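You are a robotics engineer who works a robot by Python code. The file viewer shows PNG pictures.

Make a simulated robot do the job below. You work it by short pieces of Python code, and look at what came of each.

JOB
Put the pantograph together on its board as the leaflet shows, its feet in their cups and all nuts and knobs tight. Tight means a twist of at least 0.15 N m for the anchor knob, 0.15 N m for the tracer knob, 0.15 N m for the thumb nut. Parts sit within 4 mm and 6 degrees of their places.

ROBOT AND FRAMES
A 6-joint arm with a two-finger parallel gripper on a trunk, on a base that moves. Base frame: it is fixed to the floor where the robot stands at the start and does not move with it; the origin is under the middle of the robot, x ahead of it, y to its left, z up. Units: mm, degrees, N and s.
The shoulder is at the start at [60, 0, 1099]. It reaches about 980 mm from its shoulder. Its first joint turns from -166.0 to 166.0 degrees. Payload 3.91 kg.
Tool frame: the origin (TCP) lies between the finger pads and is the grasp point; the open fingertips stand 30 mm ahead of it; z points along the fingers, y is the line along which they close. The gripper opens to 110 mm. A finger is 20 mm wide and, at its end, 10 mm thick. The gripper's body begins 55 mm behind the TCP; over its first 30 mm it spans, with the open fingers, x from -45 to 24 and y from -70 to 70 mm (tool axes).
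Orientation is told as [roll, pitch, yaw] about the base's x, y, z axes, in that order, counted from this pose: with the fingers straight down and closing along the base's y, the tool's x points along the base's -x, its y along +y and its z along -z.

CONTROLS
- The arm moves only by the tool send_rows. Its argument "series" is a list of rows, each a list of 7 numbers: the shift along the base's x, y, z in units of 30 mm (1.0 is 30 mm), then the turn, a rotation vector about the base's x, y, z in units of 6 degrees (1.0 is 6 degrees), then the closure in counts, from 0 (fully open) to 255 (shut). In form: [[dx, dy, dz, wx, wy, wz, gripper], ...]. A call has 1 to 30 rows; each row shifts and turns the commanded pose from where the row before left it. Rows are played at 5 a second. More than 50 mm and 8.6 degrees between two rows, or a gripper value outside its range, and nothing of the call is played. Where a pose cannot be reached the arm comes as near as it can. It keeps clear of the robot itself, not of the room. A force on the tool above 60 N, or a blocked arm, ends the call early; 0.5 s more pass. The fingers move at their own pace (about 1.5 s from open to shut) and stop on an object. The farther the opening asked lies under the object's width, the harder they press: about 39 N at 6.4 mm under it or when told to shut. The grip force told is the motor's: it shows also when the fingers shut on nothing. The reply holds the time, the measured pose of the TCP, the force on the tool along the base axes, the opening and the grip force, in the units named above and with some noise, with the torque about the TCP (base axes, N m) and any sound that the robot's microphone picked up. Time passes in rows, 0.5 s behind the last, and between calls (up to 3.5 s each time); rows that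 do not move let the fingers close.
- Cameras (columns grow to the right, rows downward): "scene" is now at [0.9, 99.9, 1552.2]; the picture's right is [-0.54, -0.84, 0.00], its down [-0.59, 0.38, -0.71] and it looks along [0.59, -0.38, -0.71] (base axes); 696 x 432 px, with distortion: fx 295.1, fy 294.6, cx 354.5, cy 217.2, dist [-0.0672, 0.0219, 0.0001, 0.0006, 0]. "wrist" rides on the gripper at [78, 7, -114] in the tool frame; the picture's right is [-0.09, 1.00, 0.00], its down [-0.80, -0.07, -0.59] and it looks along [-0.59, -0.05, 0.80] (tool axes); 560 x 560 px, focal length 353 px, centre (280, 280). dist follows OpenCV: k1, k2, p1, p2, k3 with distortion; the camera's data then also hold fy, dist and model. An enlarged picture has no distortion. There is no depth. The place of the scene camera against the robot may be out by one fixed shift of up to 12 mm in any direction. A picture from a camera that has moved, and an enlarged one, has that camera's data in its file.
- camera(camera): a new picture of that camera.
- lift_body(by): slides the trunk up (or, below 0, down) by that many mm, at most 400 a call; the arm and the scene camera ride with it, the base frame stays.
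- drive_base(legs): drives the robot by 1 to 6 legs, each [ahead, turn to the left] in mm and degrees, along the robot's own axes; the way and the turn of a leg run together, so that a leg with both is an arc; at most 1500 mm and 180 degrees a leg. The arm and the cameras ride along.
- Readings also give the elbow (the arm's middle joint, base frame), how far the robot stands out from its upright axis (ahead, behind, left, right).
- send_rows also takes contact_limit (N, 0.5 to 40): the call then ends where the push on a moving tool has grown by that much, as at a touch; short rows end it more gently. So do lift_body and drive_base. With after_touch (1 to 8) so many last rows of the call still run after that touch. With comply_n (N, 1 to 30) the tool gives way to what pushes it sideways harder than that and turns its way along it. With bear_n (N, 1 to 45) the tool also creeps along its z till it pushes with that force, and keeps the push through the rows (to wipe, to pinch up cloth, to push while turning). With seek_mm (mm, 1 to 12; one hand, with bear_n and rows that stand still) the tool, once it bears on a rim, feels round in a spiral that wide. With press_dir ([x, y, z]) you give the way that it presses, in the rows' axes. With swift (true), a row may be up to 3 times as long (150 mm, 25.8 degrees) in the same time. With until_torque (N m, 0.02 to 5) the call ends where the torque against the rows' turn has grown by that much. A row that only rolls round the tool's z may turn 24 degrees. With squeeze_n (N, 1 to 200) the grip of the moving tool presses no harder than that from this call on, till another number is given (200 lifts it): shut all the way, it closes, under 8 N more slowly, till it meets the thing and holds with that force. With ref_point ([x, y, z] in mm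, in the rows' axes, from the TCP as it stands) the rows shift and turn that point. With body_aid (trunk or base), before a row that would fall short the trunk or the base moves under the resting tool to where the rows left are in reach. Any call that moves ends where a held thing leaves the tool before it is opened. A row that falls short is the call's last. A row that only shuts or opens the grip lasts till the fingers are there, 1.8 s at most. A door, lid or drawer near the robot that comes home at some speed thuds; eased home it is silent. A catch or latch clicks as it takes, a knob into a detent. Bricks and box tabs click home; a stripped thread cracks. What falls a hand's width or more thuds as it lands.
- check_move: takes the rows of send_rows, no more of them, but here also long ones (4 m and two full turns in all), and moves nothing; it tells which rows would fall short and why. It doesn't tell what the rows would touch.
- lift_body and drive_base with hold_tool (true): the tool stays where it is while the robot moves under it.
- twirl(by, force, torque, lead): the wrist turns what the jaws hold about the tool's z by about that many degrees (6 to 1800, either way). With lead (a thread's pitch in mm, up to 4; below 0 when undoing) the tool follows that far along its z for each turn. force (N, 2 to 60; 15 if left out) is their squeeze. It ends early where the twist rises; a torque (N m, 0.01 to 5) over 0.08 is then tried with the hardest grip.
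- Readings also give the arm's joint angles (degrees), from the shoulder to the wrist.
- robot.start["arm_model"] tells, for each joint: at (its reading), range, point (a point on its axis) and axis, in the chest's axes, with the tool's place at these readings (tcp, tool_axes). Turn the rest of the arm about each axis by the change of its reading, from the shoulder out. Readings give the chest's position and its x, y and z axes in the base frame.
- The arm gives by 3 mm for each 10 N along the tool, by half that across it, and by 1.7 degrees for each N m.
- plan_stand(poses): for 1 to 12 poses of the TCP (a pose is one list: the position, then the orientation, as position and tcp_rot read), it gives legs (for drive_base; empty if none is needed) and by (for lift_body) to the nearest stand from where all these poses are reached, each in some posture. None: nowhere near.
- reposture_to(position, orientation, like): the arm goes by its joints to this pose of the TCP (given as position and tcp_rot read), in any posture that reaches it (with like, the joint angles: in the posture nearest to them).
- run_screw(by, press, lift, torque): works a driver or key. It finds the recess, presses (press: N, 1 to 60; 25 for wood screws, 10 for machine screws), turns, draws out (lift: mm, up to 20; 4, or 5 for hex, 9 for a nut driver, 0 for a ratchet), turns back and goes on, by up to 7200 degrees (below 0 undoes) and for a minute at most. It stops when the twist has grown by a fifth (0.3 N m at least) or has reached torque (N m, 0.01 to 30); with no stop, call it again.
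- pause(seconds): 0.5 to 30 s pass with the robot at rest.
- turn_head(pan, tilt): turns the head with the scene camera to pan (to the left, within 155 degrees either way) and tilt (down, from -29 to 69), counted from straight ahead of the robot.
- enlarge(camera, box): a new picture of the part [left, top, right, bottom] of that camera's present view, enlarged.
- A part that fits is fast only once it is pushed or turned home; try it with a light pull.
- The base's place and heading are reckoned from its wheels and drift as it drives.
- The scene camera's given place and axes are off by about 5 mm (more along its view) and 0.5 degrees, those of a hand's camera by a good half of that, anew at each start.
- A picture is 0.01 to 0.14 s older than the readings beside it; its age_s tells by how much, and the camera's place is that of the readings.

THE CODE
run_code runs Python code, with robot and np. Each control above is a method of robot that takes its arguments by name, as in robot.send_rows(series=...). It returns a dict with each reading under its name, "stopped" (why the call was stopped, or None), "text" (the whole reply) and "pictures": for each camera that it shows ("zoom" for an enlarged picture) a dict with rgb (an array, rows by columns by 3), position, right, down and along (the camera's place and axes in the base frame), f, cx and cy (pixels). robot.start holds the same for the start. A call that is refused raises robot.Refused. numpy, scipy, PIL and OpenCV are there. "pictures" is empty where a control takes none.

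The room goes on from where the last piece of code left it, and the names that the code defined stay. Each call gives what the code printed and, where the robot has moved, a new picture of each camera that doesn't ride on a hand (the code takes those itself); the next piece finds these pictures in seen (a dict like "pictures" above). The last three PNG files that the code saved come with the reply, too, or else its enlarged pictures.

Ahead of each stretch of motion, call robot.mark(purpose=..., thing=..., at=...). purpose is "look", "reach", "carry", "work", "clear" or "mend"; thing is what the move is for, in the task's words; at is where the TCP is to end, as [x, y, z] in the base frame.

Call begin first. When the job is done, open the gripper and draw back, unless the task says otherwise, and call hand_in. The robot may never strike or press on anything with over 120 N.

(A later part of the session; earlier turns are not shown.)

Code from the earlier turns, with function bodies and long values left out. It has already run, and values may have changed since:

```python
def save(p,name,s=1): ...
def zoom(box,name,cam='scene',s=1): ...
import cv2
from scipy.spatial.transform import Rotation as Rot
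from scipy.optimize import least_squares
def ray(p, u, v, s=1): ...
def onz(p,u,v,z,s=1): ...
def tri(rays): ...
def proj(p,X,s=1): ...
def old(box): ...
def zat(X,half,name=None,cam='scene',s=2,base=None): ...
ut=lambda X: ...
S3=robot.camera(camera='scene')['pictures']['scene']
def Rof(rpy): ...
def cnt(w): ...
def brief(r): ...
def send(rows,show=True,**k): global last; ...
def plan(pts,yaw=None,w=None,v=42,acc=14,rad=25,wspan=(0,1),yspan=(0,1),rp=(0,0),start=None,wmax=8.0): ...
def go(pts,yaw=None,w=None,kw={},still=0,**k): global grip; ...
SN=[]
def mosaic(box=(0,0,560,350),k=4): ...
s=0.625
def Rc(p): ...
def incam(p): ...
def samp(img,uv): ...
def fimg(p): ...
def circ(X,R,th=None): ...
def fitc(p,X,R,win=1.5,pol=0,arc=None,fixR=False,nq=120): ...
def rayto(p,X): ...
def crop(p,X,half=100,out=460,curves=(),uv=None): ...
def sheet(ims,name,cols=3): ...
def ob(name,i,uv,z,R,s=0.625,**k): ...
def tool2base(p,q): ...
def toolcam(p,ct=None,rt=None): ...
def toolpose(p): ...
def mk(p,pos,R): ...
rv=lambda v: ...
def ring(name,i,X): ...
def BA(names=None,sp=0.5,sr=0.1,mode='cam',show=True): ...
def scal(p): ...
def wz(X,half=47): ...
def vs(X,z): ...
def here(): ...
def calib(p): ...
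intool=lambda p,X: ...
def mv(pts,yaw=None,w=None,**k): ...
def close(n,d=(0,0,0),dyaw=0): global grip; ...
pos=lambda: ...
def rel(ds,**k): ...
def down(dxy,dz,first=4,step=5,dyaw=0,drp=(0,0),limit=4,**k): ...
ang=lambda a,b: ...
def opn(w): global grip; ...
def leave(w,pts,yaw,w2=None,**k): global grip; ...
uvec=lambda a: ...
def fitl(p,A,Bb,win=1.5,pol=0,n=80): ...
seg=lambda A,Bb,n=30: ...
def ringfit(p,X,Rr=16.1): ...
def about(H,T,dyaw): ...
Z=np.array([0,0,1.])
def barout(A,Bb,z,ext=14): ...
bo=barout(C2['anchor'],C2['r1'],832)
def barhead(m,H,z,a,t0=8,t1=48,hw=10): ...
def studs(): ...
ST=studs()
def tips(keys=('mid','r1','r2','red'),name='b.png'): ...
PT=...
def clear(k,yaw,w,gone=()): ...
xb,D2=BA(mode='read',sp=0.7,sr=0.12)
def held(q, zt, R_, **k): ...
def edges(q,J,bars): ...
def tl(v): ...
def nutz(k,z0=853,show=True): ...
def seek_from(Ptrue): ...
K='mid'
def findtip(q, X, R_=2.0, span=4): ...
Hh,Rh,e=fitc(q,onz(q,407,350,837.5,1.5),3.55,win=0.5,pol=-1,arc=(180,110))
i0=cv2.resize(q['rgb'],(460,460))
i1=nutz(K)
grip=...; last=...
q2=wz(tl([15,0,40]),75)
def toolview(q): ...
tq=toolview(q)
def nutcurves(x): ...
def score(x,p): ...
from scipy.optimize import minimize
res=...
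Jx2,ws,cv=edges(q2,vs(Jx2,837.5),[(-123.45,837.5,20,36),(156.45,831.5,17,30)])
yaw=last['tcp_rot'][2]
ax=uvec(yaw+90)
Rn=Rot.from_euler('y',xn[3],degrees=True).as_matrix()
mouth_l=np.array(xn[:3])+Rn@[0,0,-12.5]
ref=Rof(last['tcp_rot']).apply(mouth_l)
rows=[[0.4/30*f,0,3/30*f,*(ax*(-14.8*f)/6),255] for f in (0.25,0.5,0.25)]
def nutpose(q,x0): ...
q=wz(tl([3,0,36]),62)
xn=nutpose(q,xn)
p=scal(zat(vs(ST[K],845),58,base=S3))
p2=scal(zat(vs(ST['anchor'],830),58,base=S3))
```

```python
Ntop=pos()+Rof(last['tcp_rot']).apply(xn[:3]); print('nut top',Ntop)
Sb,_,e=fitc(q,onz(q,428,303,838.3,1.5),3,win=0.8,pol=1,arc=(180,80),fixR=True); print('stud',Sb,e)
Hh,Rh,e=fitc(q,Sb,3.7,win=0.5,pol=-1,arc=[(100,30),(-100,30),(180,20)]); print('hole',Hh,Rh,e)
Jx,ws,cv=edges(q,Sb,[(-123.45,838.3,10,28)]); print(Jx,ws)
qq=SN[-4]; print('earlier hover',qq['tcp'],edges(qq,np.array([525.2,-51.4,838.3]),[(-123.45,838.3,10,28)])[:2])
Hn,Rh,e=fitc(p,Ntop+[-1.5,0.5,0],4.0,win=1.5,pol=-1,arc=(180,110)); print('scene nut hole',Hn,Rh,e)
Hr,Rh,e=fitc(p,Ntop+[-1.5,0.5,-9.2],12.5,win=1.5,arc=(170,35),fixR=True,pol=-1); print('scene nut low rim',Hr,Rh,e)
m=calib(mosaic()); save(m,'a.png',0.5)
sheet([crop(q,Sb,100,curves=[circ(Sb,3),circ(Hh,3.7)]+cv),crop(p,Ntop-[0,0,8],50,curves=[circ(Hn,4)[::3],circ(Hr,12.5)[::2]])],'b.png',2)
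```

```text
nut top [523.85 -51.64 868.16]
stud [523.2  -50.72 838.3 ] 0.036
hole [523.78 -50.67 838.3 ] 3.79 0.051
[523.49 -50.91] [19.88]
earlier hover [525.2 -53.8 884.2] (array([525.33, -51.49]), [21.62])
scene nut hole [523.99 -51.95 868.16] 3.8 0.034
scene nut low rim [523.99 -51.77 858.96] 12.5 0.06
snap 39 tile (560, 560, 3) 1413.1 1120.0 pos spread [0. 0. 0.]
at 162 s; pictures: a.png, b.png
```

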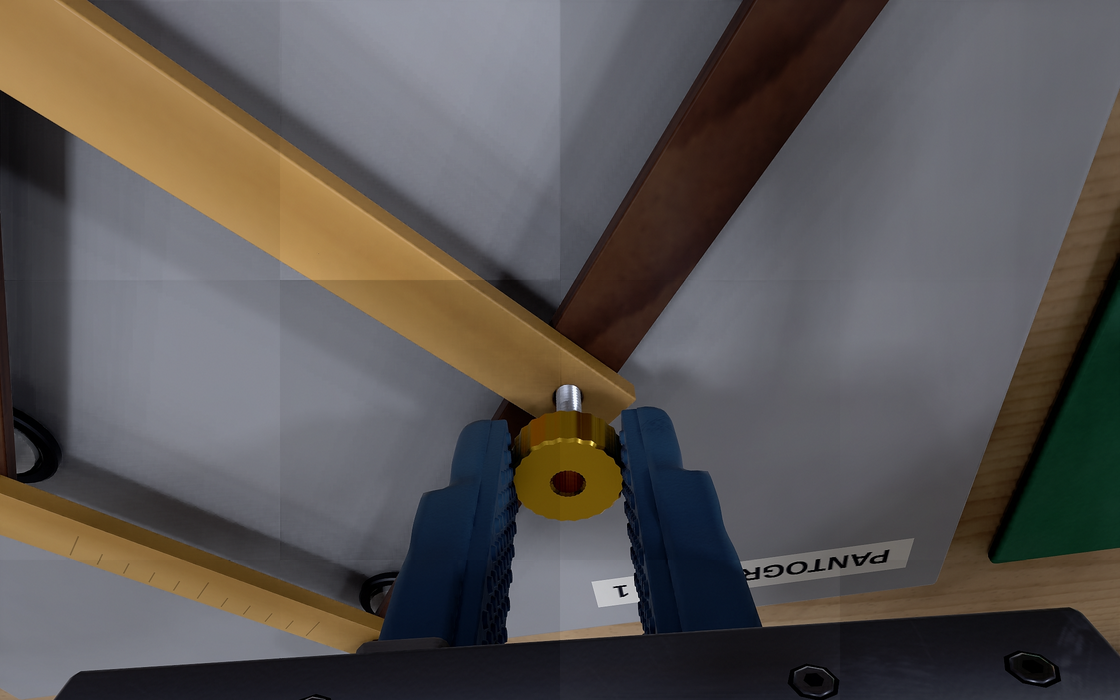

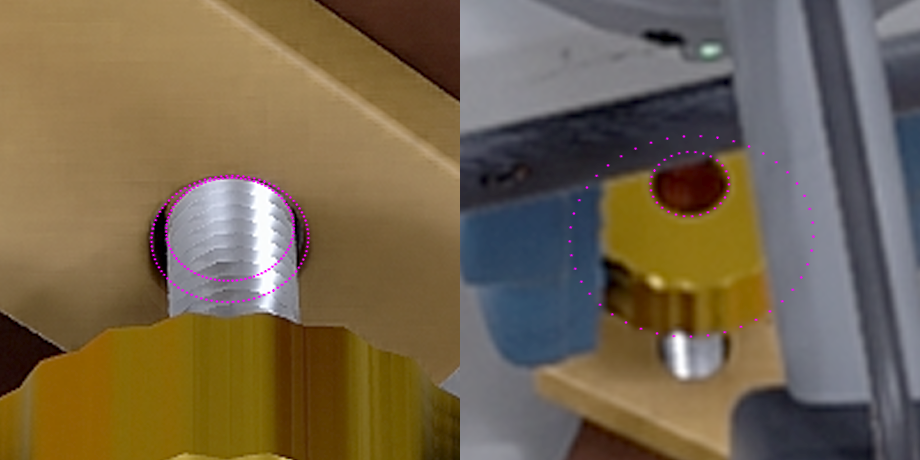

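```python
def ease(dxy,fast,slow,limit=3,step=1.2,**k):
    n1=max(1,int(np.ceil(fast/5))); rows=[[dxy[0]/30*(j==0),dxy[1]/30*(j==0),-fast/n1/30,0,0,0,grip] for j in range(n1)]
    n2=int(np.ceil(slow/step)); rows+=[[0,0,-slow/n2/30,0,0,0,grip]]*n2
    return send(rows,contact_limit=limit,**k)
ease((-0.2,0.9),4,13)
q=wz(tl([3,0,30]),55); xn=nutpose(q,xn); print(pos()+Rof(last['tcp_rot']).apply(xn[:3]))
p=scal(zat(vs(ST[K],845),58,base=S3))
sheet([cv2.resize(q['rgb'],(460,460)),crop(p,vs(ST[K],845),70)],'b.png',2)
```

```text
pos [516.4, -52.8, 873.9] rot [-0.2, -14.7, 10.2] F [0.2, 0.4, 0.6] M [-0.07, 0.04, -0.01] w 23.4 gf 30.0 t 164.1 stop stopped in row 10: the force on the tool changed by as much as was asked; the commanded pose now lies on the row's line, as far along as the tool got
   > joints allow a turn about the tool's z of: [130.0, -240.0]
   > stopped in row 10: the force on the tool changed by as much as was asked; the commanded pose now lies on the row's line, as far along as the tool got
nut pose [  1.98   0.04 -20.08  15.32] -41.4
[523.31 -51.59 854.98]
at 164 s; pictures: scene, b.png
```

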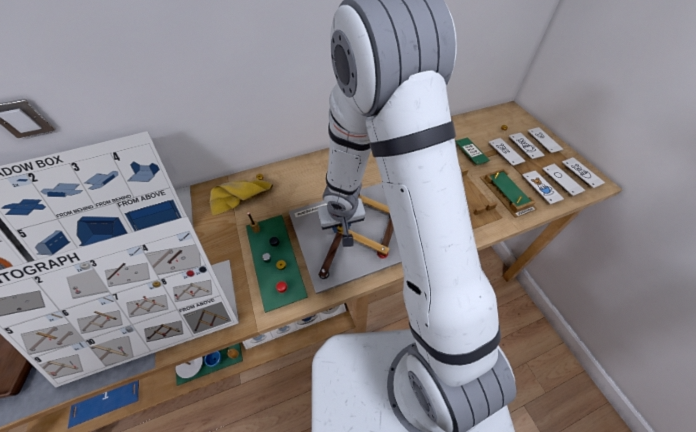

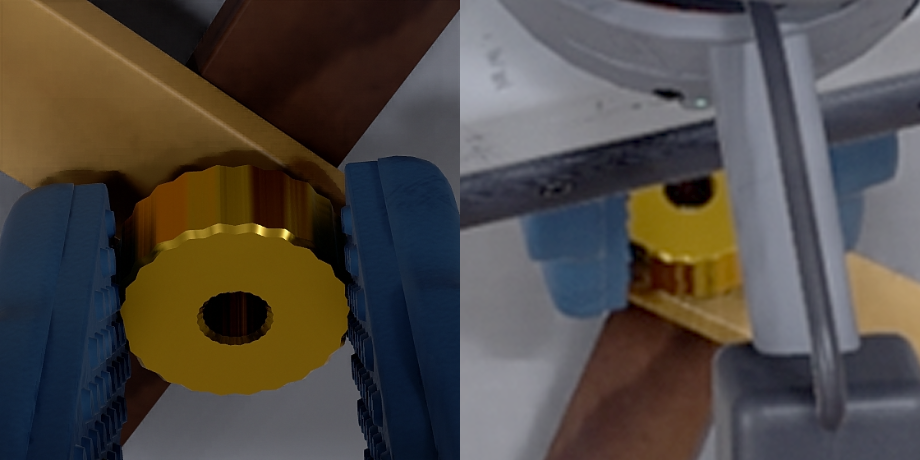

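```python
Ntop=pos()+Rof(last['tcp_rot']).apply(xn[:3])
rows=opn(35); rows+=plan([Ntop+[0,0,22]],yaw=10,v=8,acc=4,wmax=6); send(rows)
q=wz(tl([3,0,30]),60); xn=nutpose(q,[0,0,-22,0])
sheet([cv2.resize(q['rgb'],(460,460)),nutz(K,854)],'b.png',2)
```

```text
pos [522.7, -52.9, 876.7] rot [0.3, -0.2, 10.1] F [-0.1, -0.2, 0.7] M [0.0, -0.01, 0.04] w 35.2 gf 0.0 t 166.0 stop None
   > joints allow a turn about the tool's z of: [160.0, -180.0]
nut pose [  0.11  -0.27 -22.37   0.44] -38.0
mid rim (array([522.77, -50.42, 854.26]), [0.02, 0.02]) 12.08 0.148 hole (array([522.77, -50.59, 855.14]), [0.15, 0.15]) 3.55 0.098
at 166 s; pictures: scene, b.png
```

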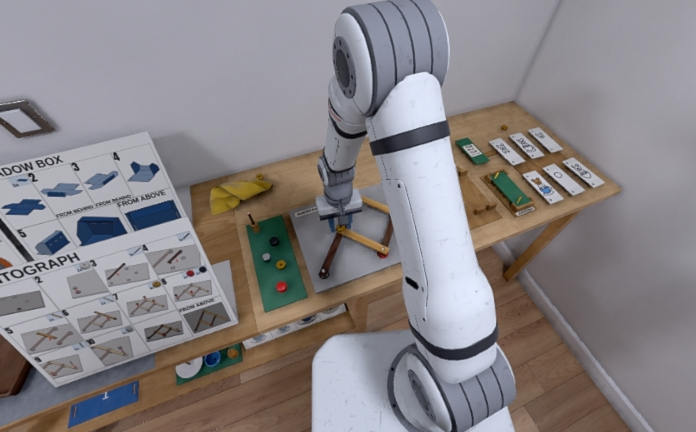

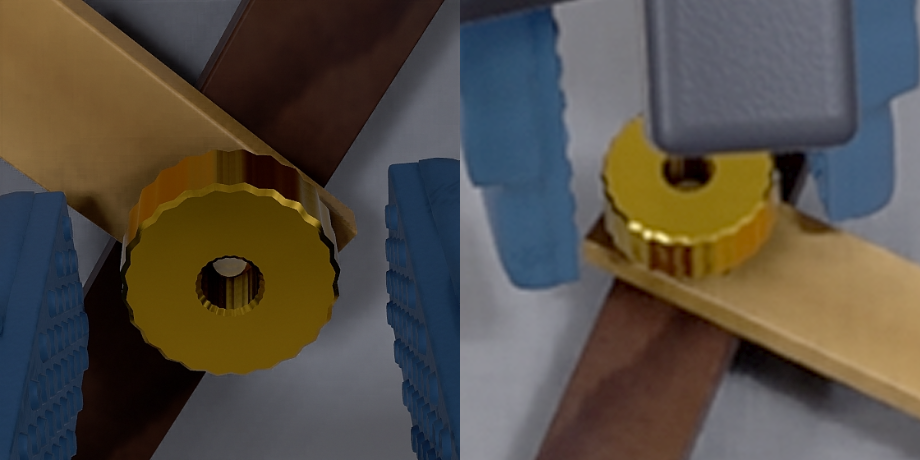

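```python
robot.mark(purpose='work',thing='thumb nut',at=list(pos()-[0,0,3]))
last=robot.twirl(by=1600,force=15,torque=0.24,lead=1.0); brief(last); grip=cnt(last['width'])
q=wz(tl([8,0,33]),70); xn=nutpose(q,[0,0,-22,0])
p=scal(zat([500,-70,830],85,'a.png',base=S3,s=1.5))
sheet([cv2.resize(q['rgb'],(460,460)),nutz(K,851)],'b.png',2)
```

```text
pos [525.4, -50.6, 874.2] rot [0.4, -0.3, 111.8] F [-0.2, -0.5, 0.2] M [0.01, -0.05, 0.0] w 37.3 gf 0.2 t 221.8 stop the twist at the wrist rose to the torque asked for
   > mean force: [-0.18, 0.21, 0.34]
   > fingers rolled: 1094.0
   > strokes: 10
   > stopped: the twist at the wrist rose to the torque asked for
nut pose [ -1.23   0.18 -21.76   0.73] -37.2
mid rim (array([522.76, -51.37, 851.97]), [0.93, 0.93]) 13.83 0.28 hole (array([522.77, -50.86, 850.01]), [0.42, 0.42]) 2.89 0.21
at 222 s; pictures: scene, a.png, b.png
```

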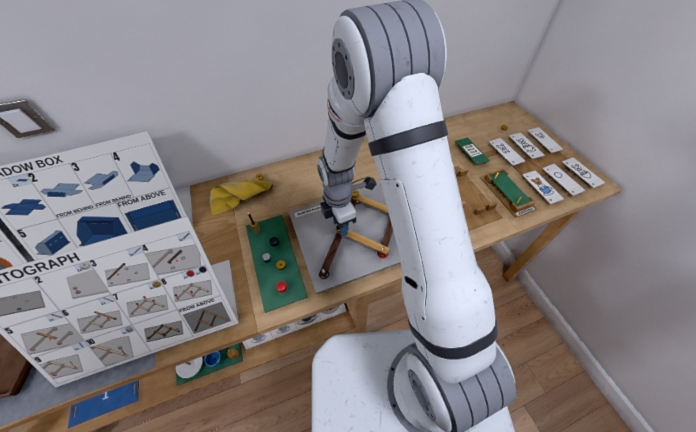

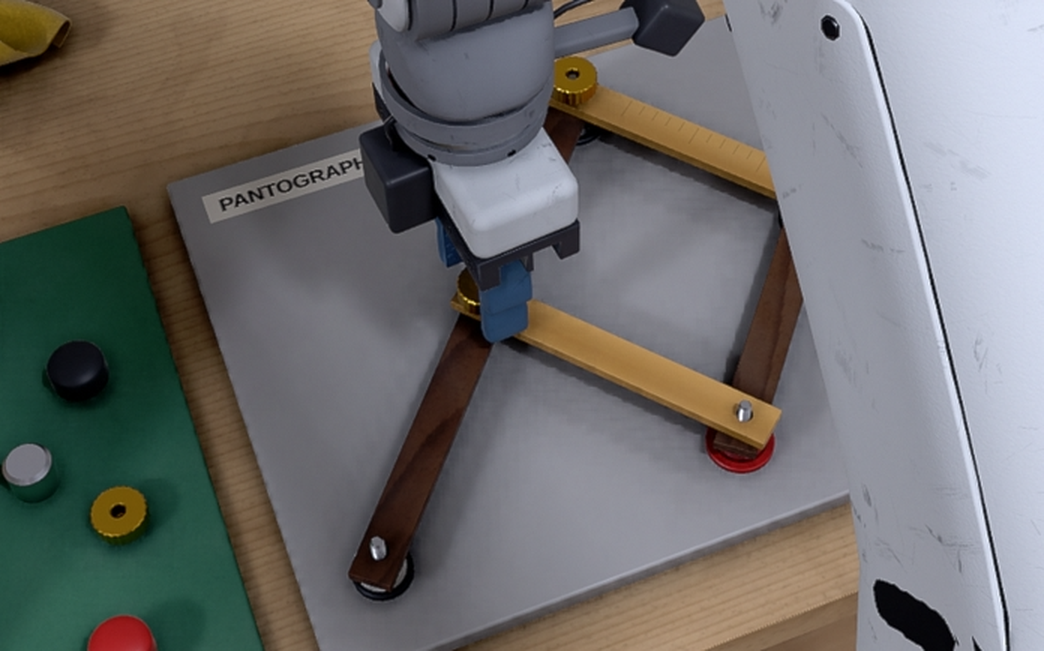

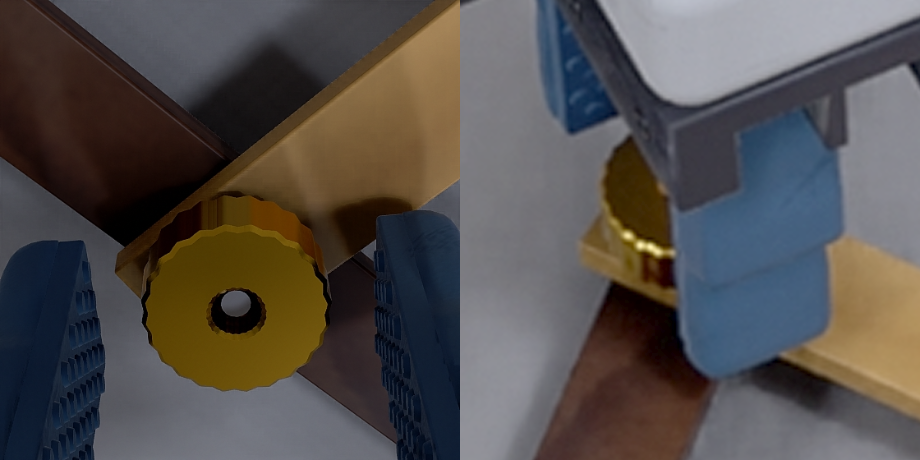

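```python
Gp=D2['nut2']; print([(y,float(clear('nut2',y,37.3,('nut1','nut3')))) for y in (45,60,75,90)])
robot.mark(purpose='reach',thing='thumb nut',at=list(vs(Gp,841.5)))
st=seek_from([523.8,-50,873.5])
mv([vs(st['position'],912),vs(Gp,912),vs(Gp,868)],yaw=60,rad=25,yspan=(0.15,0.85),start=st)
q=wz(Gp,60); xn=nutpose(q,[*(Rof(last['tcp_rot']).inv().apply(vs(Gp,819)-pos())),0])
X,R_,e=fitc(q,vs(Gp,818.6),12.5,win=3); print(X,R_,e,intool(q,X),pos()+Rof(last['tcp_rot']).apply(xn[:3]))
m=calib(mosaic()); save(m,'a.png',0.5)
p=scal(zat(vs(ST['r2'],835),58,base=S3)); sheet([crop(p,ST['r2'],80)],'b.png',1)
```

```text
[(45, 26.7), (60, 26.8), (75, 24.4), (90, 20.3)]
pos [437.7, 118.8, 867.9] rot [0.2, -0.2, 60.2] F [0.0, 0.2, -0.2] M [0.0, 0.01, -0.03] w 37.3 gf 0.0 t 224.7 stop None
   > joints allow a turn about the tool's z of: [190.0, -150.0]
  err [ 0.54 -1.63 -0.1 ]
nut pose [ -0.89   1.16 -47.72   0.72] -37.6
[436.29 119.06 818.6 ] 12.4 0.116 [ 0.64  1.18 49.3 ] [436.19 118.84 820.18]
snap 44 tile (560, 560, 3) 1413.1 1120.0 pos spread [0. 0. 0.]
at 225 s; pictures: scene, a.png, b.png
```

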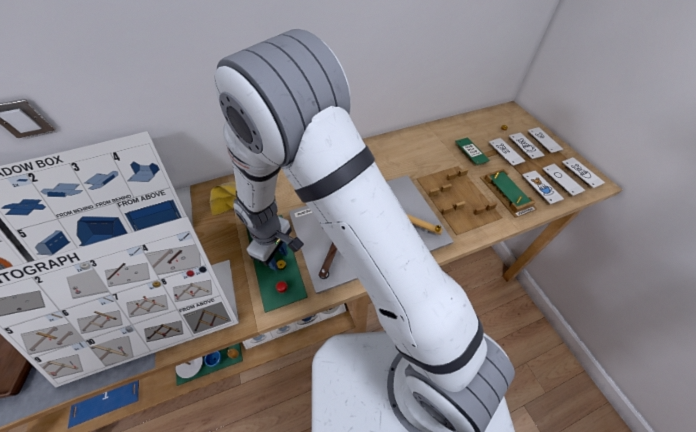

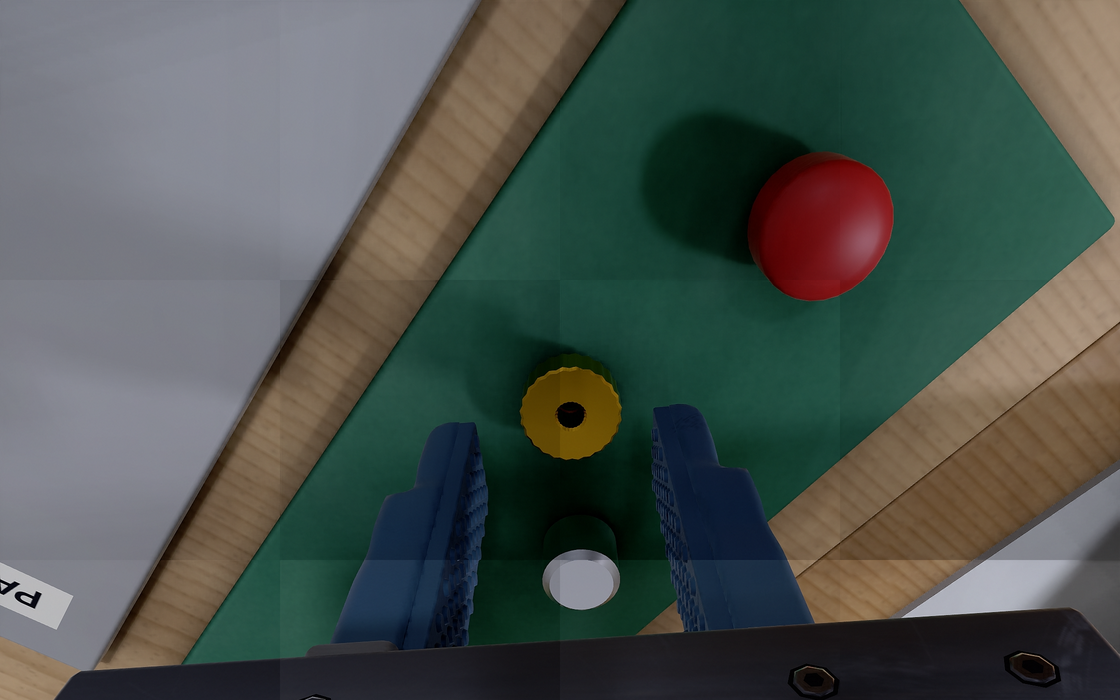

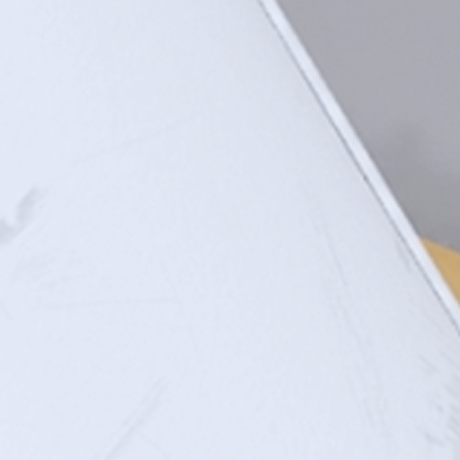

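```python
X=np.array([436.25,118.95,819])
mv([vs(X,858),vs(X,841.0)],yaw=60,v=16,acc=8)
close(35)
assert 21<last['width']<27
K='r2'
robot.mark(purpose='carry',thing='thumb nut',at=list(vs(ST[K],876)))
st=seek_from(vs(D2['nut2'],841))
mv([vs(st['position'],905),vs(ST[K],920)+[-14,35,0],vs(ST[K],910)+1.0*uvec(40)],yaw=40,rad=25,yspan=(0.2,1.0),v=36,acc=12,start=st)
q=wz(vs(ST[K],858),66); save(q,'a.png',1.5); xn=nutpose(q,[0,0,-22,0])
p=scal(zat(vs(ST[K],860),58,base=S3)); sheet([crop(p,vs(ST[K],860),90,out=720)],'b.png',1)
```

```text
pos [436.0, 119.7, 843.6] rot [0.2, -0.2, 60.2] F [-0.1, -0.3, -1.2] M [-0.02, 0.02, 0.03] w 37.3 gf 0.1 t 225.9 stop None
   > joints allow a turn about the tool's z of: [190.0, -150.0]
  err [-0.25  0.75  2.6 ]
pos [436.1, 119.9, 843.3] rot [0.2, -0.2, 60.2] F [-0.3, -0.7, 0.7] M [-0.03, 0.02, 0.01] w 23.1 gf 32.7 t 226.8 stop None
   > mean force: [-0.23, -0.22, 0.54]
   > joints allow a turn about the tool's z of: [190.0, -150.0]
pos [572.1, -216.8, 913.2] rot [-0.1, 0.2, 39.9] F [0.3, 0.0, -0.1] M [0.01, 0.02, -0.01] w 23.1 gf 32.2 t 230.2 stop None
   > joints allow a turn about the tool's z of: [210.0, -130.0]
  err [-0.95  0.08  3.2 ]
nut pose [  0.51   0.08 -22.86   0.86] -38.4
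at 230 s; pictures: scene, a.png, b.png
```

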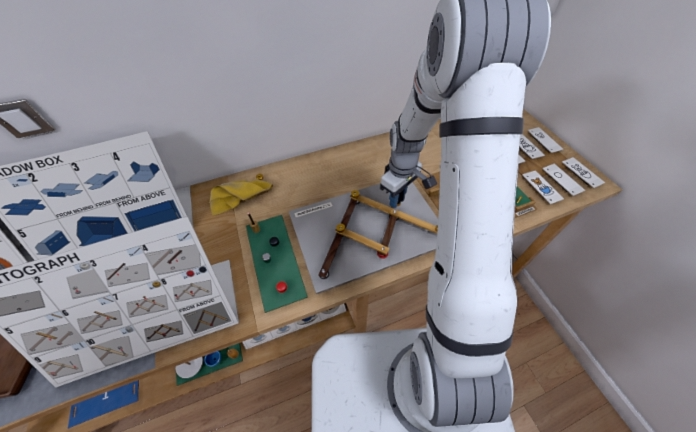

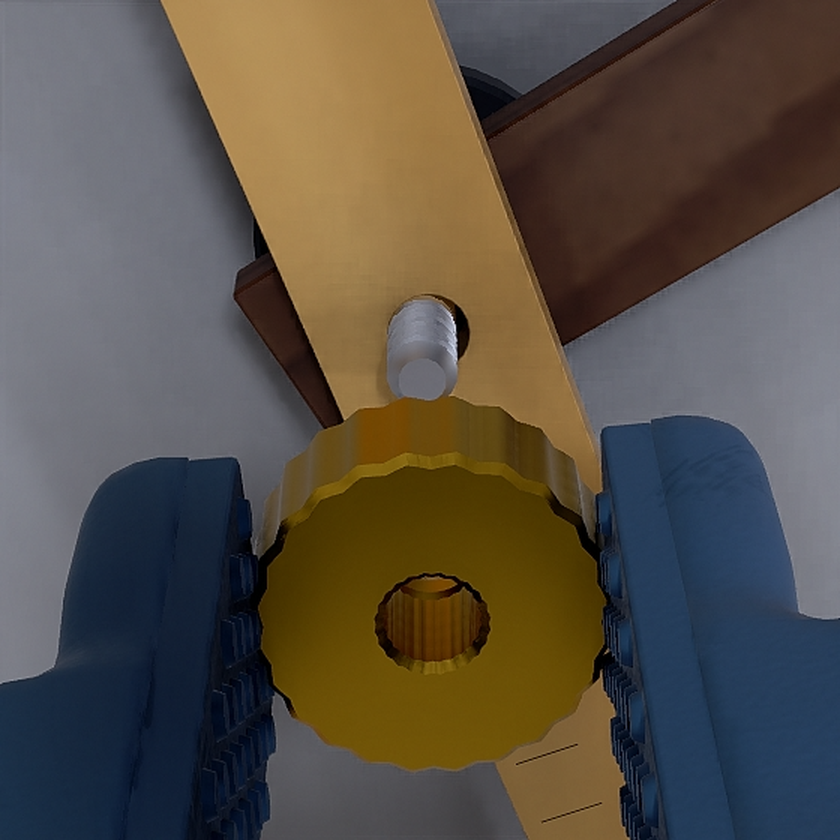

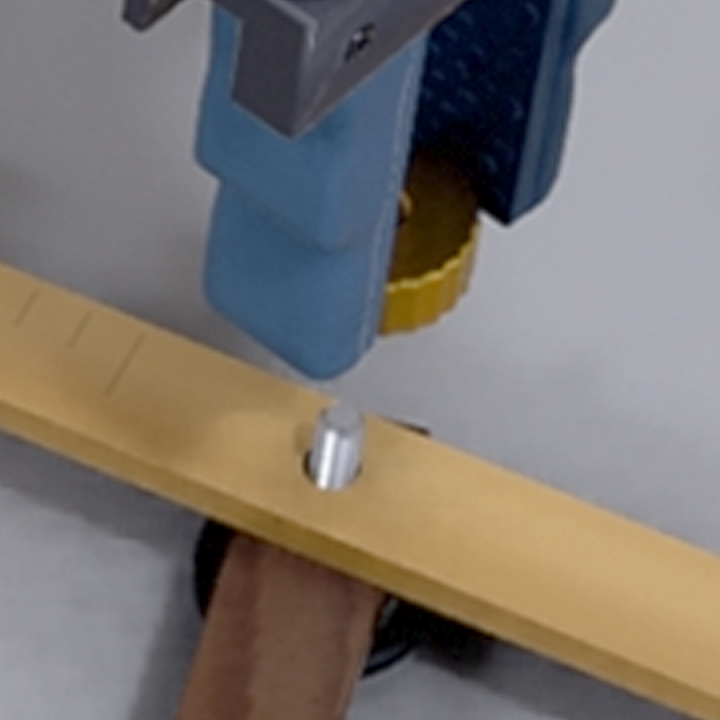

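```python
def combine(q,T,N,p,Ts,Ns):
    """T: stud tip fit in the wrist view, N: held feature (3-D); Ts,Ns: the same two fitted in the scene view"""
    uv=proj(q,T); f=lambda z:(proj(p,Ns+onz(q,*uv,z[0])-N)-proj(p,Ts))
    sol=least_squares(f,[T[2]]); Tt=onz(q,*uv,sol.x[0]); print(' combined z',sol.x,'res px',sol.fun,'offset',Tt-N,'wrist only',T-N,'scene only',Ts-Ns); return Tt
T,Rt,e=fitc(q,onz(q,422,380,847.5,1.5),2.0,win=0.35,arc=(180,130)); print('tip',T,Rt,e)
Nr=pos()+Rof(last['tcp_rot']).apply(xn[:3]+[-0.1,0,-9.2])
Ts,Rs,e=fitc(p,vs(ST[K],847.5),2.0,win=1.2); print('scene tip',Ts,Rs,e)
Tsh,Rs2,e=fitc(p,vs(ST[K],846.5),3.0,win=1.2,arc=(0,95),fixR=True); print('scene shoulder',Tsh,e)
Ns,Rn_,e=fitc(p,Nr,12.5,win=2.5,arc=(-130,40),fixR=True); print('scene nut',Ns,e)
Tt=combine(q,T,Nr,p,Tsh+[0,0,1],Ns)
print(edges(q,T+[-0.3,0.3,0],[(-123.45,837.6,12,24)])[:2])
sheet([crop(p,vs(ST[K],860),50,out=600,curves=[circ(Ts,Rs)[::5],circ(Tsh,3)[::4],circ(Ns,12.5)[::2]])],'b.png',1)
```

```text
tip [ 573.27 -216.55  847.5 ] 2.03 0.021
scene tip [ 572.43 -216.64  847.5 ] 2.3 0.076
scene shoulder [ 572.39 -216.38  846.5 ] 0.078
scene nut [ 572.26 -216.28  881.14] 0.063
 combined z [847.13] res px [-0.86 -1.02] offset [  1.08   0.13 -34.01] wrist only [  0.96   0.04 -33.64] scene only [  0.13  -0.1  -33.64]
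(array([ 572.53, -215.96]), [20.64])
at 230 s; pictures: b.png
```

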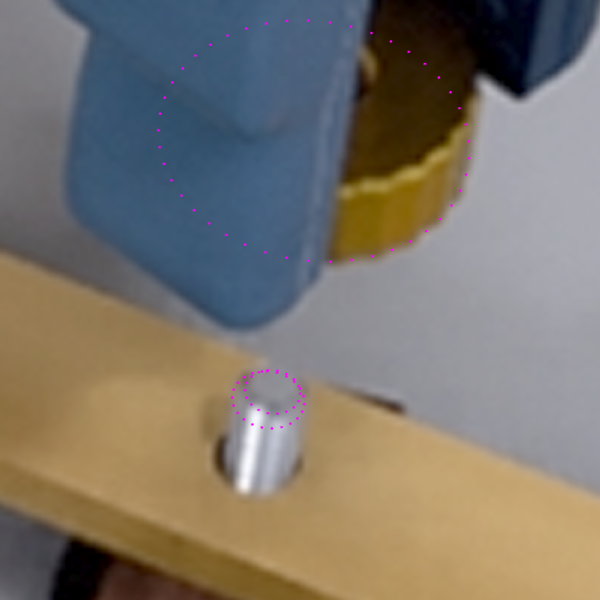

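```python
z0=pos()[2]
ease((0.7,-0.15),25,15)
q=wz(tl([3,0,30]),55); xn=nutpose(q,xn); i0=cv2.resize(q['rgb'],(460,460)); i1=nutz(K); sheet([i0,i1],'a.png',2)
print('went down',z0-pos()[2])
if z0-pos()[2]>34 and abs(xn[3])<3:
    robot.mark(purpose='work',thing='thumb nut',at=list(pos()-[0,0,3]))
    last=robot.twirl(by=1600,force=15,torque=0.24,lead=1.0); brief(last); grip=cnt(last['width'])
    q=wz(tl([8,0,33]),70); xn=nutpose(q,[0,0,-22,0])
    sheet([i0,i1,cv2.resize(q['rgb'],(460,460))],'a.png')
    p=scal(zat([500,-100,830],85,'b.png',base=S3,s=1.5))
```

```text
pos [573.9, -217.3, 884.4] rot [-0.2, 0.2, 39.9] F [0.1, 0.1, -0.7] M [-0.01, 0.0, -0.02] w 23.1 gf 32.6 t 232.5 stop stopped in row 9: the force on the tool changed by as much as was asked; the commanded pose now lies on the row's line, as far along as the tool got
   > joints allow a turn about the tool's z of: [210.0, -130.0]
   > stopped in row 9: the force on the tool changed by as much as was asked; the commanded pose now lies on the row's line, as far along as the tool got
nut pose [  0.41   0.09 -22.64   0.94] -37.0
r2 rim (array([ 572.43, -217.07,  852.28]), [0.48, 0.48]) 11.9 0.299 hole (array([ 572.14, -217.98,  854.8 ]), [0.48, 0.48]) 5.13 0.221
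went down 28.800000000000068
at 232 s; pictures: scene, a.png
```

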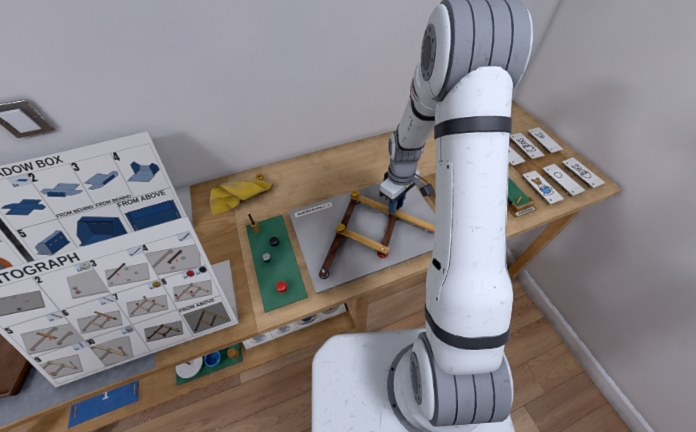

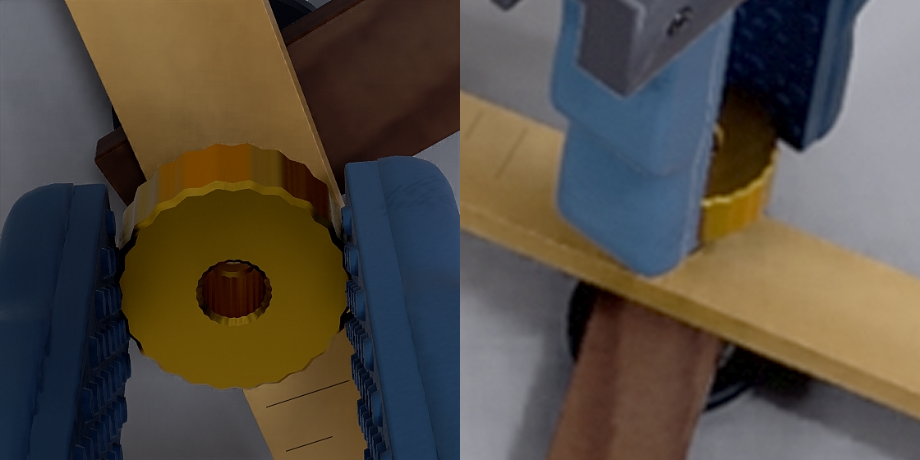

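```python
qh=[x for x in SN if abs(x['tcp'][2]-913.2)<0.01][0]
q=wz(tl([3,0,35]),70)
def rect(p,C_,z,half=45,k=10):
    g=(np.arange(int(2*half*k))+0.5)/k-half; X=np.stack([*np.meshgrid(C_[0]+g,C_[1]+g),np.full((len(g),)*2,z)],-1)
    uv=(proj(p,X)-0.5).astype(np.float32); return cv2.remap(p['rgb'],uv[...,0],uv[...,1],cv2.INTER_CUBIC)
J=np.array([573,-216.3,837.6]); F={}
for nm,qq in (('hover',qh),('now',q)):
    a=-123.45; o=[]; cv=[]
    l=fitl(qq,J+10*uvec(a+90)+8*uvec(a),J+10*uvec(a+90)+20*uvec(a),win=2); o.append(((l[0]+l[1])/2,uvec(a+90)))
    for t_ in (-35,-41.7):
        A_=J+t_*uvec(a)-3.5*uvec(a+90); B_=J+t_*uvec(a)-7.5*uvec(a+90); rr=np.linspace(-3,3,121)
        I=samp(fimg(qq),proj(qq,seg(A_,B_)[:,None]+rr[None,:,None]*uvec(a))).sum(2).mean(0); o.append(((A_+B_)/2+rr[I.argmin()]*uvec(a),uvec(a)))
    a=156.45; Jd=vs(J,831.6)
    l=fitl(qq,Jd-10*uvec(a+90)+15*uvec(a),Jd-10*uvec(a+90)+22*uvec(a),win=2) if nm=='hover' else None
    l=fitl(qq,Jd-13*uvec(a)+9*uvec(a+90),Jd-13*uvec(a)+4*uvec(a+90),win=2); o.append(((l[0]+l[1])/2,uvec(a)))
    l=fitl(qq,vs(J,825.8)+10*uvec(a+90)+16*uvec(a),vs(J,825.8)+10*uvec(a+90)+28*uvec(a),win=2,pol=1); o.append(((l[0]+l[1])/2,uvec(a+90)))
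    F[nm]=o; print(nm,[round(float((x-J)@n_),2) for x,n_ in o])
p=scal(zat(vs(ST[K],850),58,base=S3))
Nr2=pos()+Rof(last['tcp_rot']).apply(xn[:3]+[-0.1,0,-9.2])
Ns2,_,e=fitc(p,Nr2,12.5,win=2.5,arc=(-130,40),fixR=True); print('scene nut',Ns2,e,Nr2)
sheet([cv2.resize(rect(qh,J,837.6),(690,690)),cv2.resize(rect(q,J,837.6),(690,690))],'a.png',2)
q3=wz(tl([0,0,25]),47)
sheet([crop(p,vs(ST[K],850),50,curves=[circ(Tsh,3)[::4],circ(Ns2,12.5)[::2]]),crop(q3,tl([0,0,24]),70)],'b.png',2)
```

```text
hover [9.76, -37.2, -38.8, -14.24, 10.3]
now [10.26, -32.65, -38.7, -9.42, 10.38]
scene nut [ 573.47 -216.11  852.56] 0.093 [ 574.07 -217.19  852.56]
at 232 s; pictures: a.png, b.png
```

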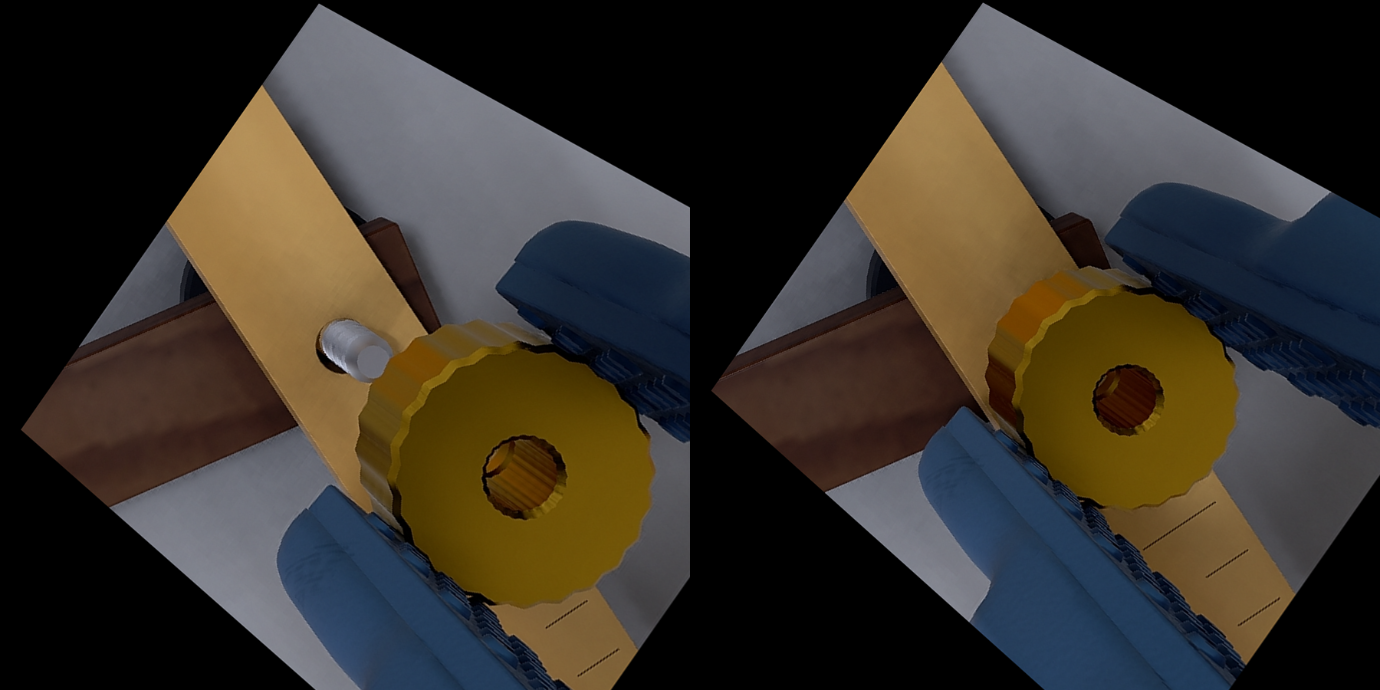

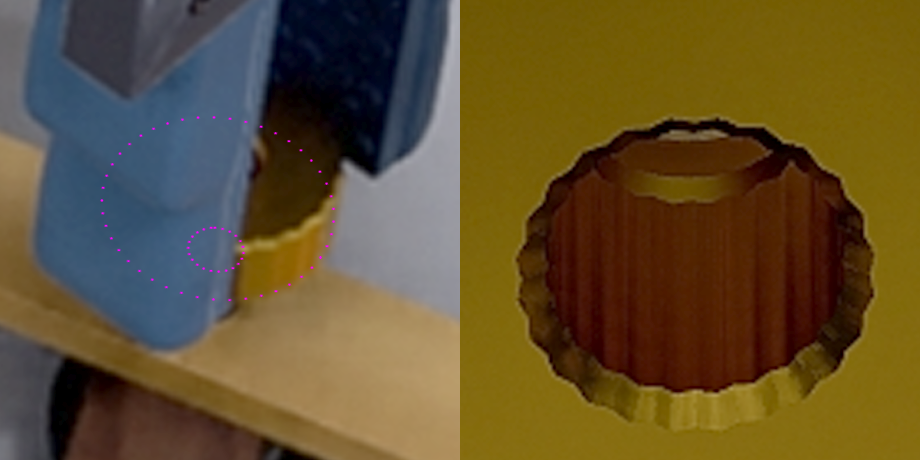

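```python
z0=pos()[2]
ease((-0.85,-0.15),0.01,10,limit=4)
q=wz(tl([3,0,30]),55); xn=nutpose(q,xn); i0=cv2.resize(q['rgb'],(460,460)); i1=nutz(K); sheet([i0,i1],'a.png',2)
print('went down',z0-pos()[2])
if z0-pos()[2]>4.5 and abs(xn[3])<3:
    robot.mark(purpose='work',thing='thumb nut',at=list(pos()-[0,0,3]))
    last=robot.twirl(by=1600,force=15,torque=0.24,lead=1.0); brief(last); grip=cnt(last['width'])
    q=wz(tl([8,0,33]),70); xn=nutpose(q,[0,0,-22,0])
    sheet([i0,i1,cv2.resize(q['rgb'],(460,460))],'a.png')
    p=scal(zat([500,-100,830],85,'b.png',base=S3,s=1.5))
```

```text
pos [572.8, -217.4, 877.8] rot [-0.1, 0.2, 39.9] F [-0.1, 0.0, 1.7] M [0.05, -0.02, -0.02] w 23.1 gf 32.5 t 234.9 stop stopped in row 10: the force on the tool changed by as much as was asked; the commanded pose now lies on the row's line, as far along as the tool got
   > joints allow a turn about the tool's z of: [210.0, -130.0]
   > stopped in row 10: the force on the tool changed by as much as was asked; the commanded pose now lies on the row's line, as far along as the tool got
nut pose [  0.3    0.12 -22.42   1.14] -35.4
r2 rim (array([ 572.52, -216.77,  853.95]), [0.79, 0.79]) 11.64 0.219 hole (array([ 572.67, -216.3 ,  855.61]), [1.28, 1.28]) 2.87 0.176
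went down 6.600000000000023
pos [572.5, -216.9, 871.2] rot [0.2, -0.1, 82.3] F [-0.5, -0.1, -0.2] M [0.0, 0.02, -0.01] w 37.3 gf 0.0 t 298.9 stop the twist at the wrist rose to the torque asked for
   > mean force: [-0.2, -0.05, 0.39]
   > fingers rolled: 1215.0
   > strokes: 12
   > stopped: the twist at the wrist rose to the torque asked for
nut pose [ -1.05   0.24 -20.13   0.76] -35.1
at 299 s; pictures: scene, a.png, b.png
```

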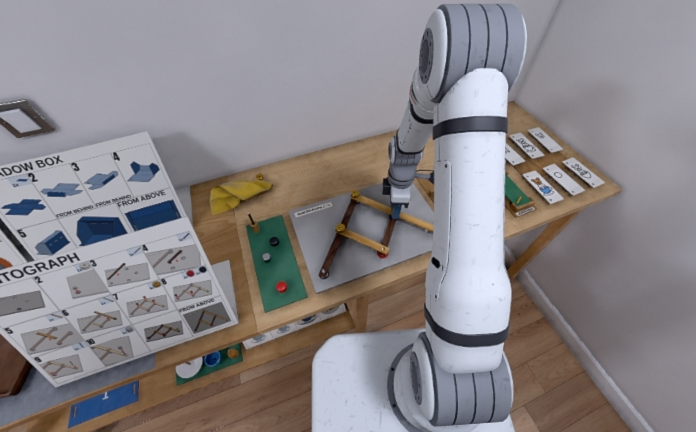

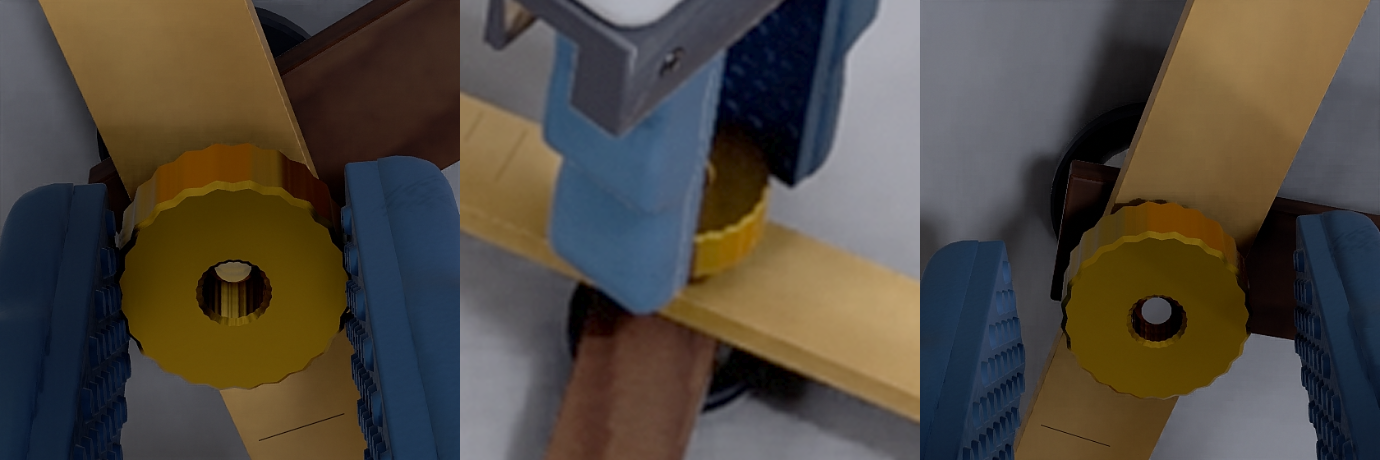

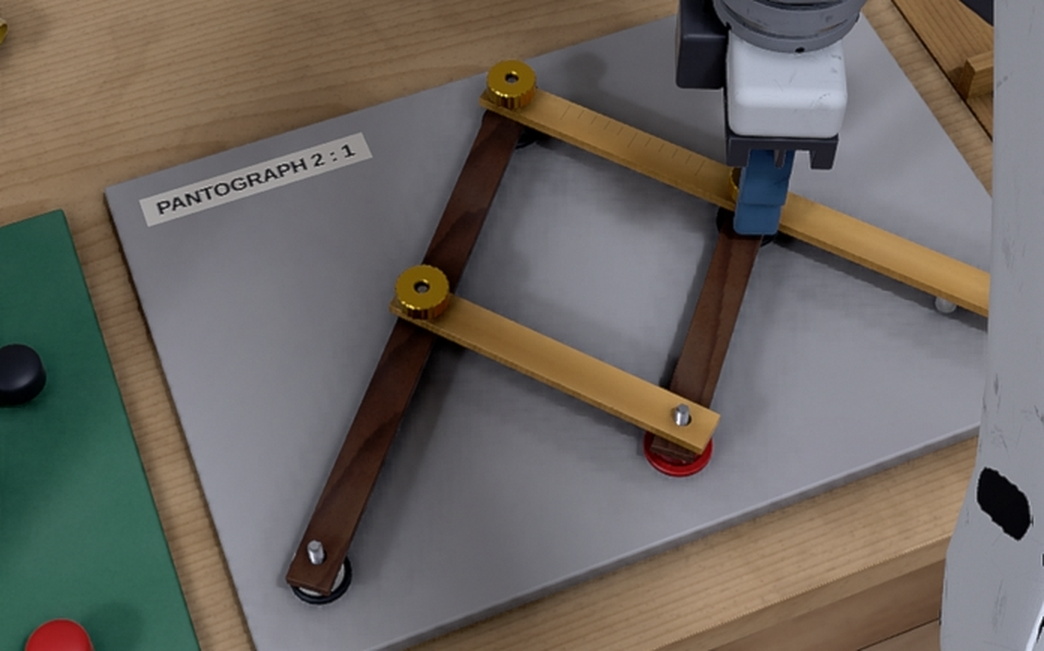

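```python
ims=[]; SH={}
for k,zz in (('red',846.5),('anchor',841.5)):
    p=scal(zat(vs(ST[k],835),58,base=S3)); SH[k]=fitc(p,vs(ST[k],zz),3.0,win=1.2,arc=(0,95),fixR=True); print(k,SH[k],fitc(p,vs(ST[k],zz-9),3,win=2,pol=1,arc=(180,80),fixR=True)); ims.append(crop(p,vs(ST[k],830),60,curves=[circ(SH[k][0],3)[::5]]))
pr=scal(zat(PT['redk'][0],58,base=S3)); pb=scal(zat(PT['black'][0],58,base=S3)); mm=SN[44]
Fa,Ra,e=fitc(mm,onz(mm,826,230,828,0.5),14,win=1.5,arc=(0,85)); print('wrist far',Fa,Ra,e)
Fs,Rs,e=fitc(pr,vs(PT['redk'][0],828),14,win=2,arc=(0,85)); print('scene far',Fs,Rs,e)
KR,e=tri([rayto(mm,Fa),rayto(pr,Fs)]); print(KR,e)
Nn,_,e=fitc(mm,vs(KR,KR[2]-10),14,win=2,arc=(180,60),fixR=True); print(Nn,e,tri([rayto(mm,Nn),(KR,Z)]))
Nn,_,e=fitc(pr,vs(KR,KR[2]-10),14,win=2,arc=(180,60),fixR=True); print(Nn,e,tri([rayto(pr,Nn),(KR,Z)]))
Fs,Rs,e=fitc(pb,vs(PT['black'][0],826),14,win=2.5,arc=(0,85),pol=-1); print('black scene far',Fs,Rs,e)
Fa,Ra,e=fitc(SN[1],onz(SN[1],1325,440,826,s),14,win=2,arc=(0,80),pol=-1); print('black wrist far',Fa,Ra,e)
KB,e=tri([rayto(SN[1],Fa),rayto(pb,Fs)]); print(KB,e)
ims+=[crop(mm,KR,220,curves=[circ(KR,14)[::2],circ(KR-[0,0,10],14)[::2]]),crop(pr,KR,60,curves=[circ(KR,14)[::3],circ(KR-[0,0,10],14)[::3]]),crop(pb,KB,60,curves=[circ(KB,14)[::3],circ(KB-[0,0,10],14)[::3]]),crop(SN[1],KB,170,curves=[circ(KB,14)[::2],circ(KB-[0,0,10],14)[::2]])]
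sheet(ims,'a.png')
```

```text
red (array([ 448.6 , -162.58,  846.5 ]), 3.0, 0.03) (array([ 448.99, -162.93,  837.5 ]), 3.0, 0.122)
anchor (array([398.97,   3.84, 841.5 ]), 3.0, 0.067) (array([398.68,   3.67, 832.5 ]), 3.0, 0.098)
wrist far [369.5  112.25 828.  ] 13.08 0.024
scene far [368.46 114.2  828.  ] 13.39 0.052
[369.23 113.96 825.62] [0.78, 0.78]
[369.08 113.24 815.62] 0.073 (array([369.03, 113.87, 814.08]), [0.22, 0.22])
[370.   114.71 815.62] 0.088 (array([369.16, 114.1 , 817.71]), [0.15, 0.15])
black scene far [512.36 143.45 826.  ] 12.79 0.044
black wrist far [512.84 143.65 826.  ] 13.06 0.057
[512.35 143.38 826.39] [0.21, 0.21]
at 299 s; pictures: a.png
```

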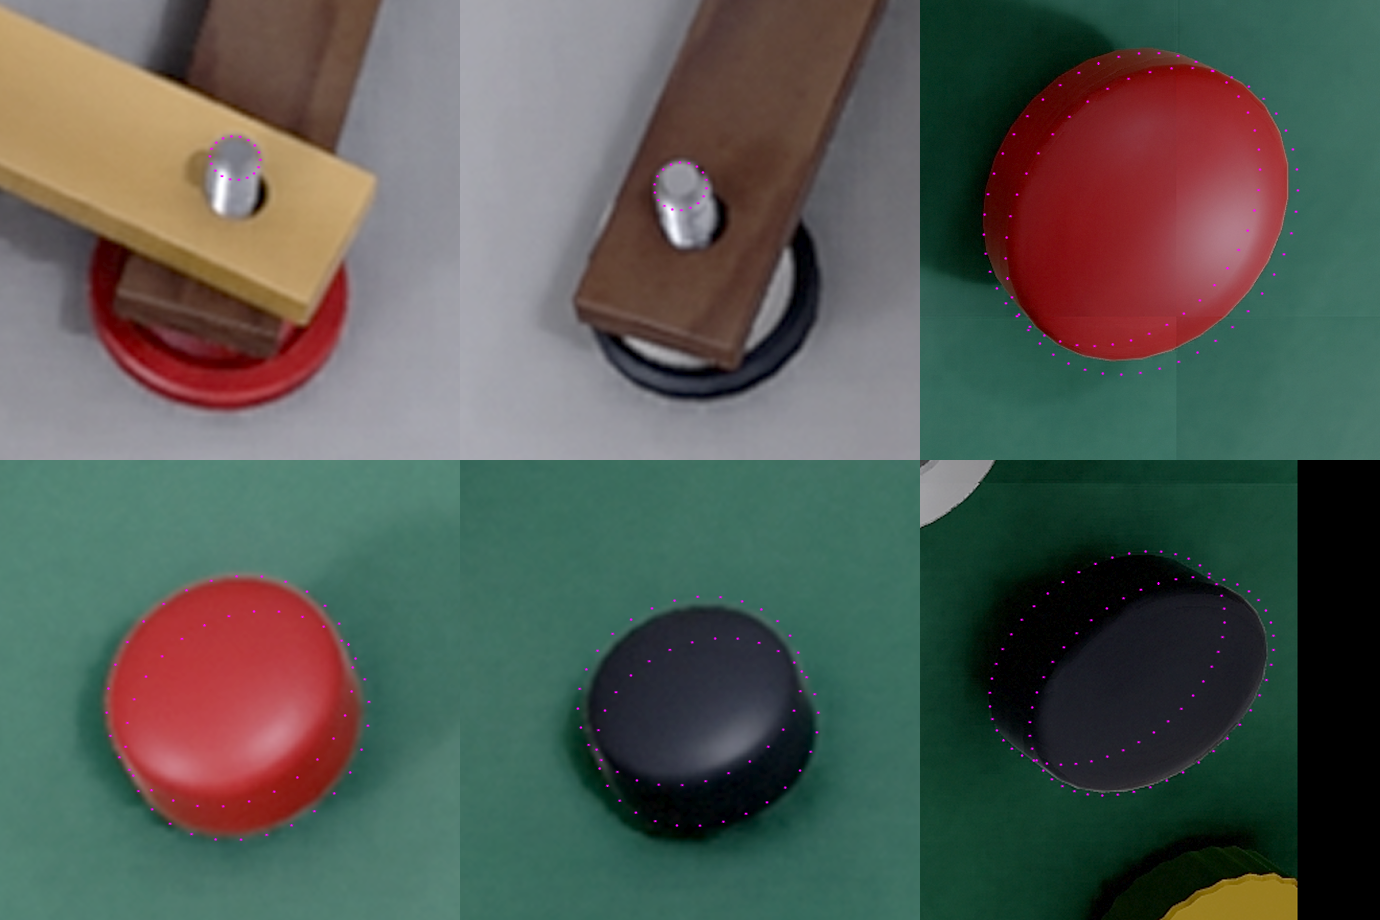

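```python
Gp=np.array([369.2,113.5,826])
robot.mark(purpose='reach',thing='tracer knob',at=list(vs(Gp,844)))
mv([vs(pos(),915),vs(Gp,915),vs(Gp,872)],yaw=55,rad=25,yspan=(0.15,0.85))
q=wz(Gp,60)
def knobfit(q,X,zt,zb,pol=0):
    Fa,Ra,e=fitc(q,vs(X,zt),13.2,win=3,arc=(0,70),pol=pol); Nn,Rb,e2=fitc(q,vs(Fa,zb),13.4,win=1.5,arc=(180,65),pol=pol); print(' far',Fa,Ra,e,'near',Nn,Rb,e2); return Fa,Ra,Nn,Rb
Fa,Ra,Nn,Rb=knobfit(q,Gp,826,816)
sheet([crop(q,Fa,200,out=600,curves=[circ(Fa,Ra),circ(Nn,Rb)])],'a.png',1)
```

```text
pos [372.4, 112.3, 872.3] rot [0.2, -0.1, 54.6] F [-0.1, -0.4, -0.2] M [0.0, 0.01, -0.01] w 37.3 gf 0.0 t 302.2 stop None
   > joints allow a turn about the tool's z of: [180.0, -160.0]
  err [ 3.2 -1.2  0.3]
 far [371.19 112.74 826.  ] 13.19 0.018 near [370.83 112.18 816.  ] 13.37 0.018
at 302 s; pictures: scene, a.png
```

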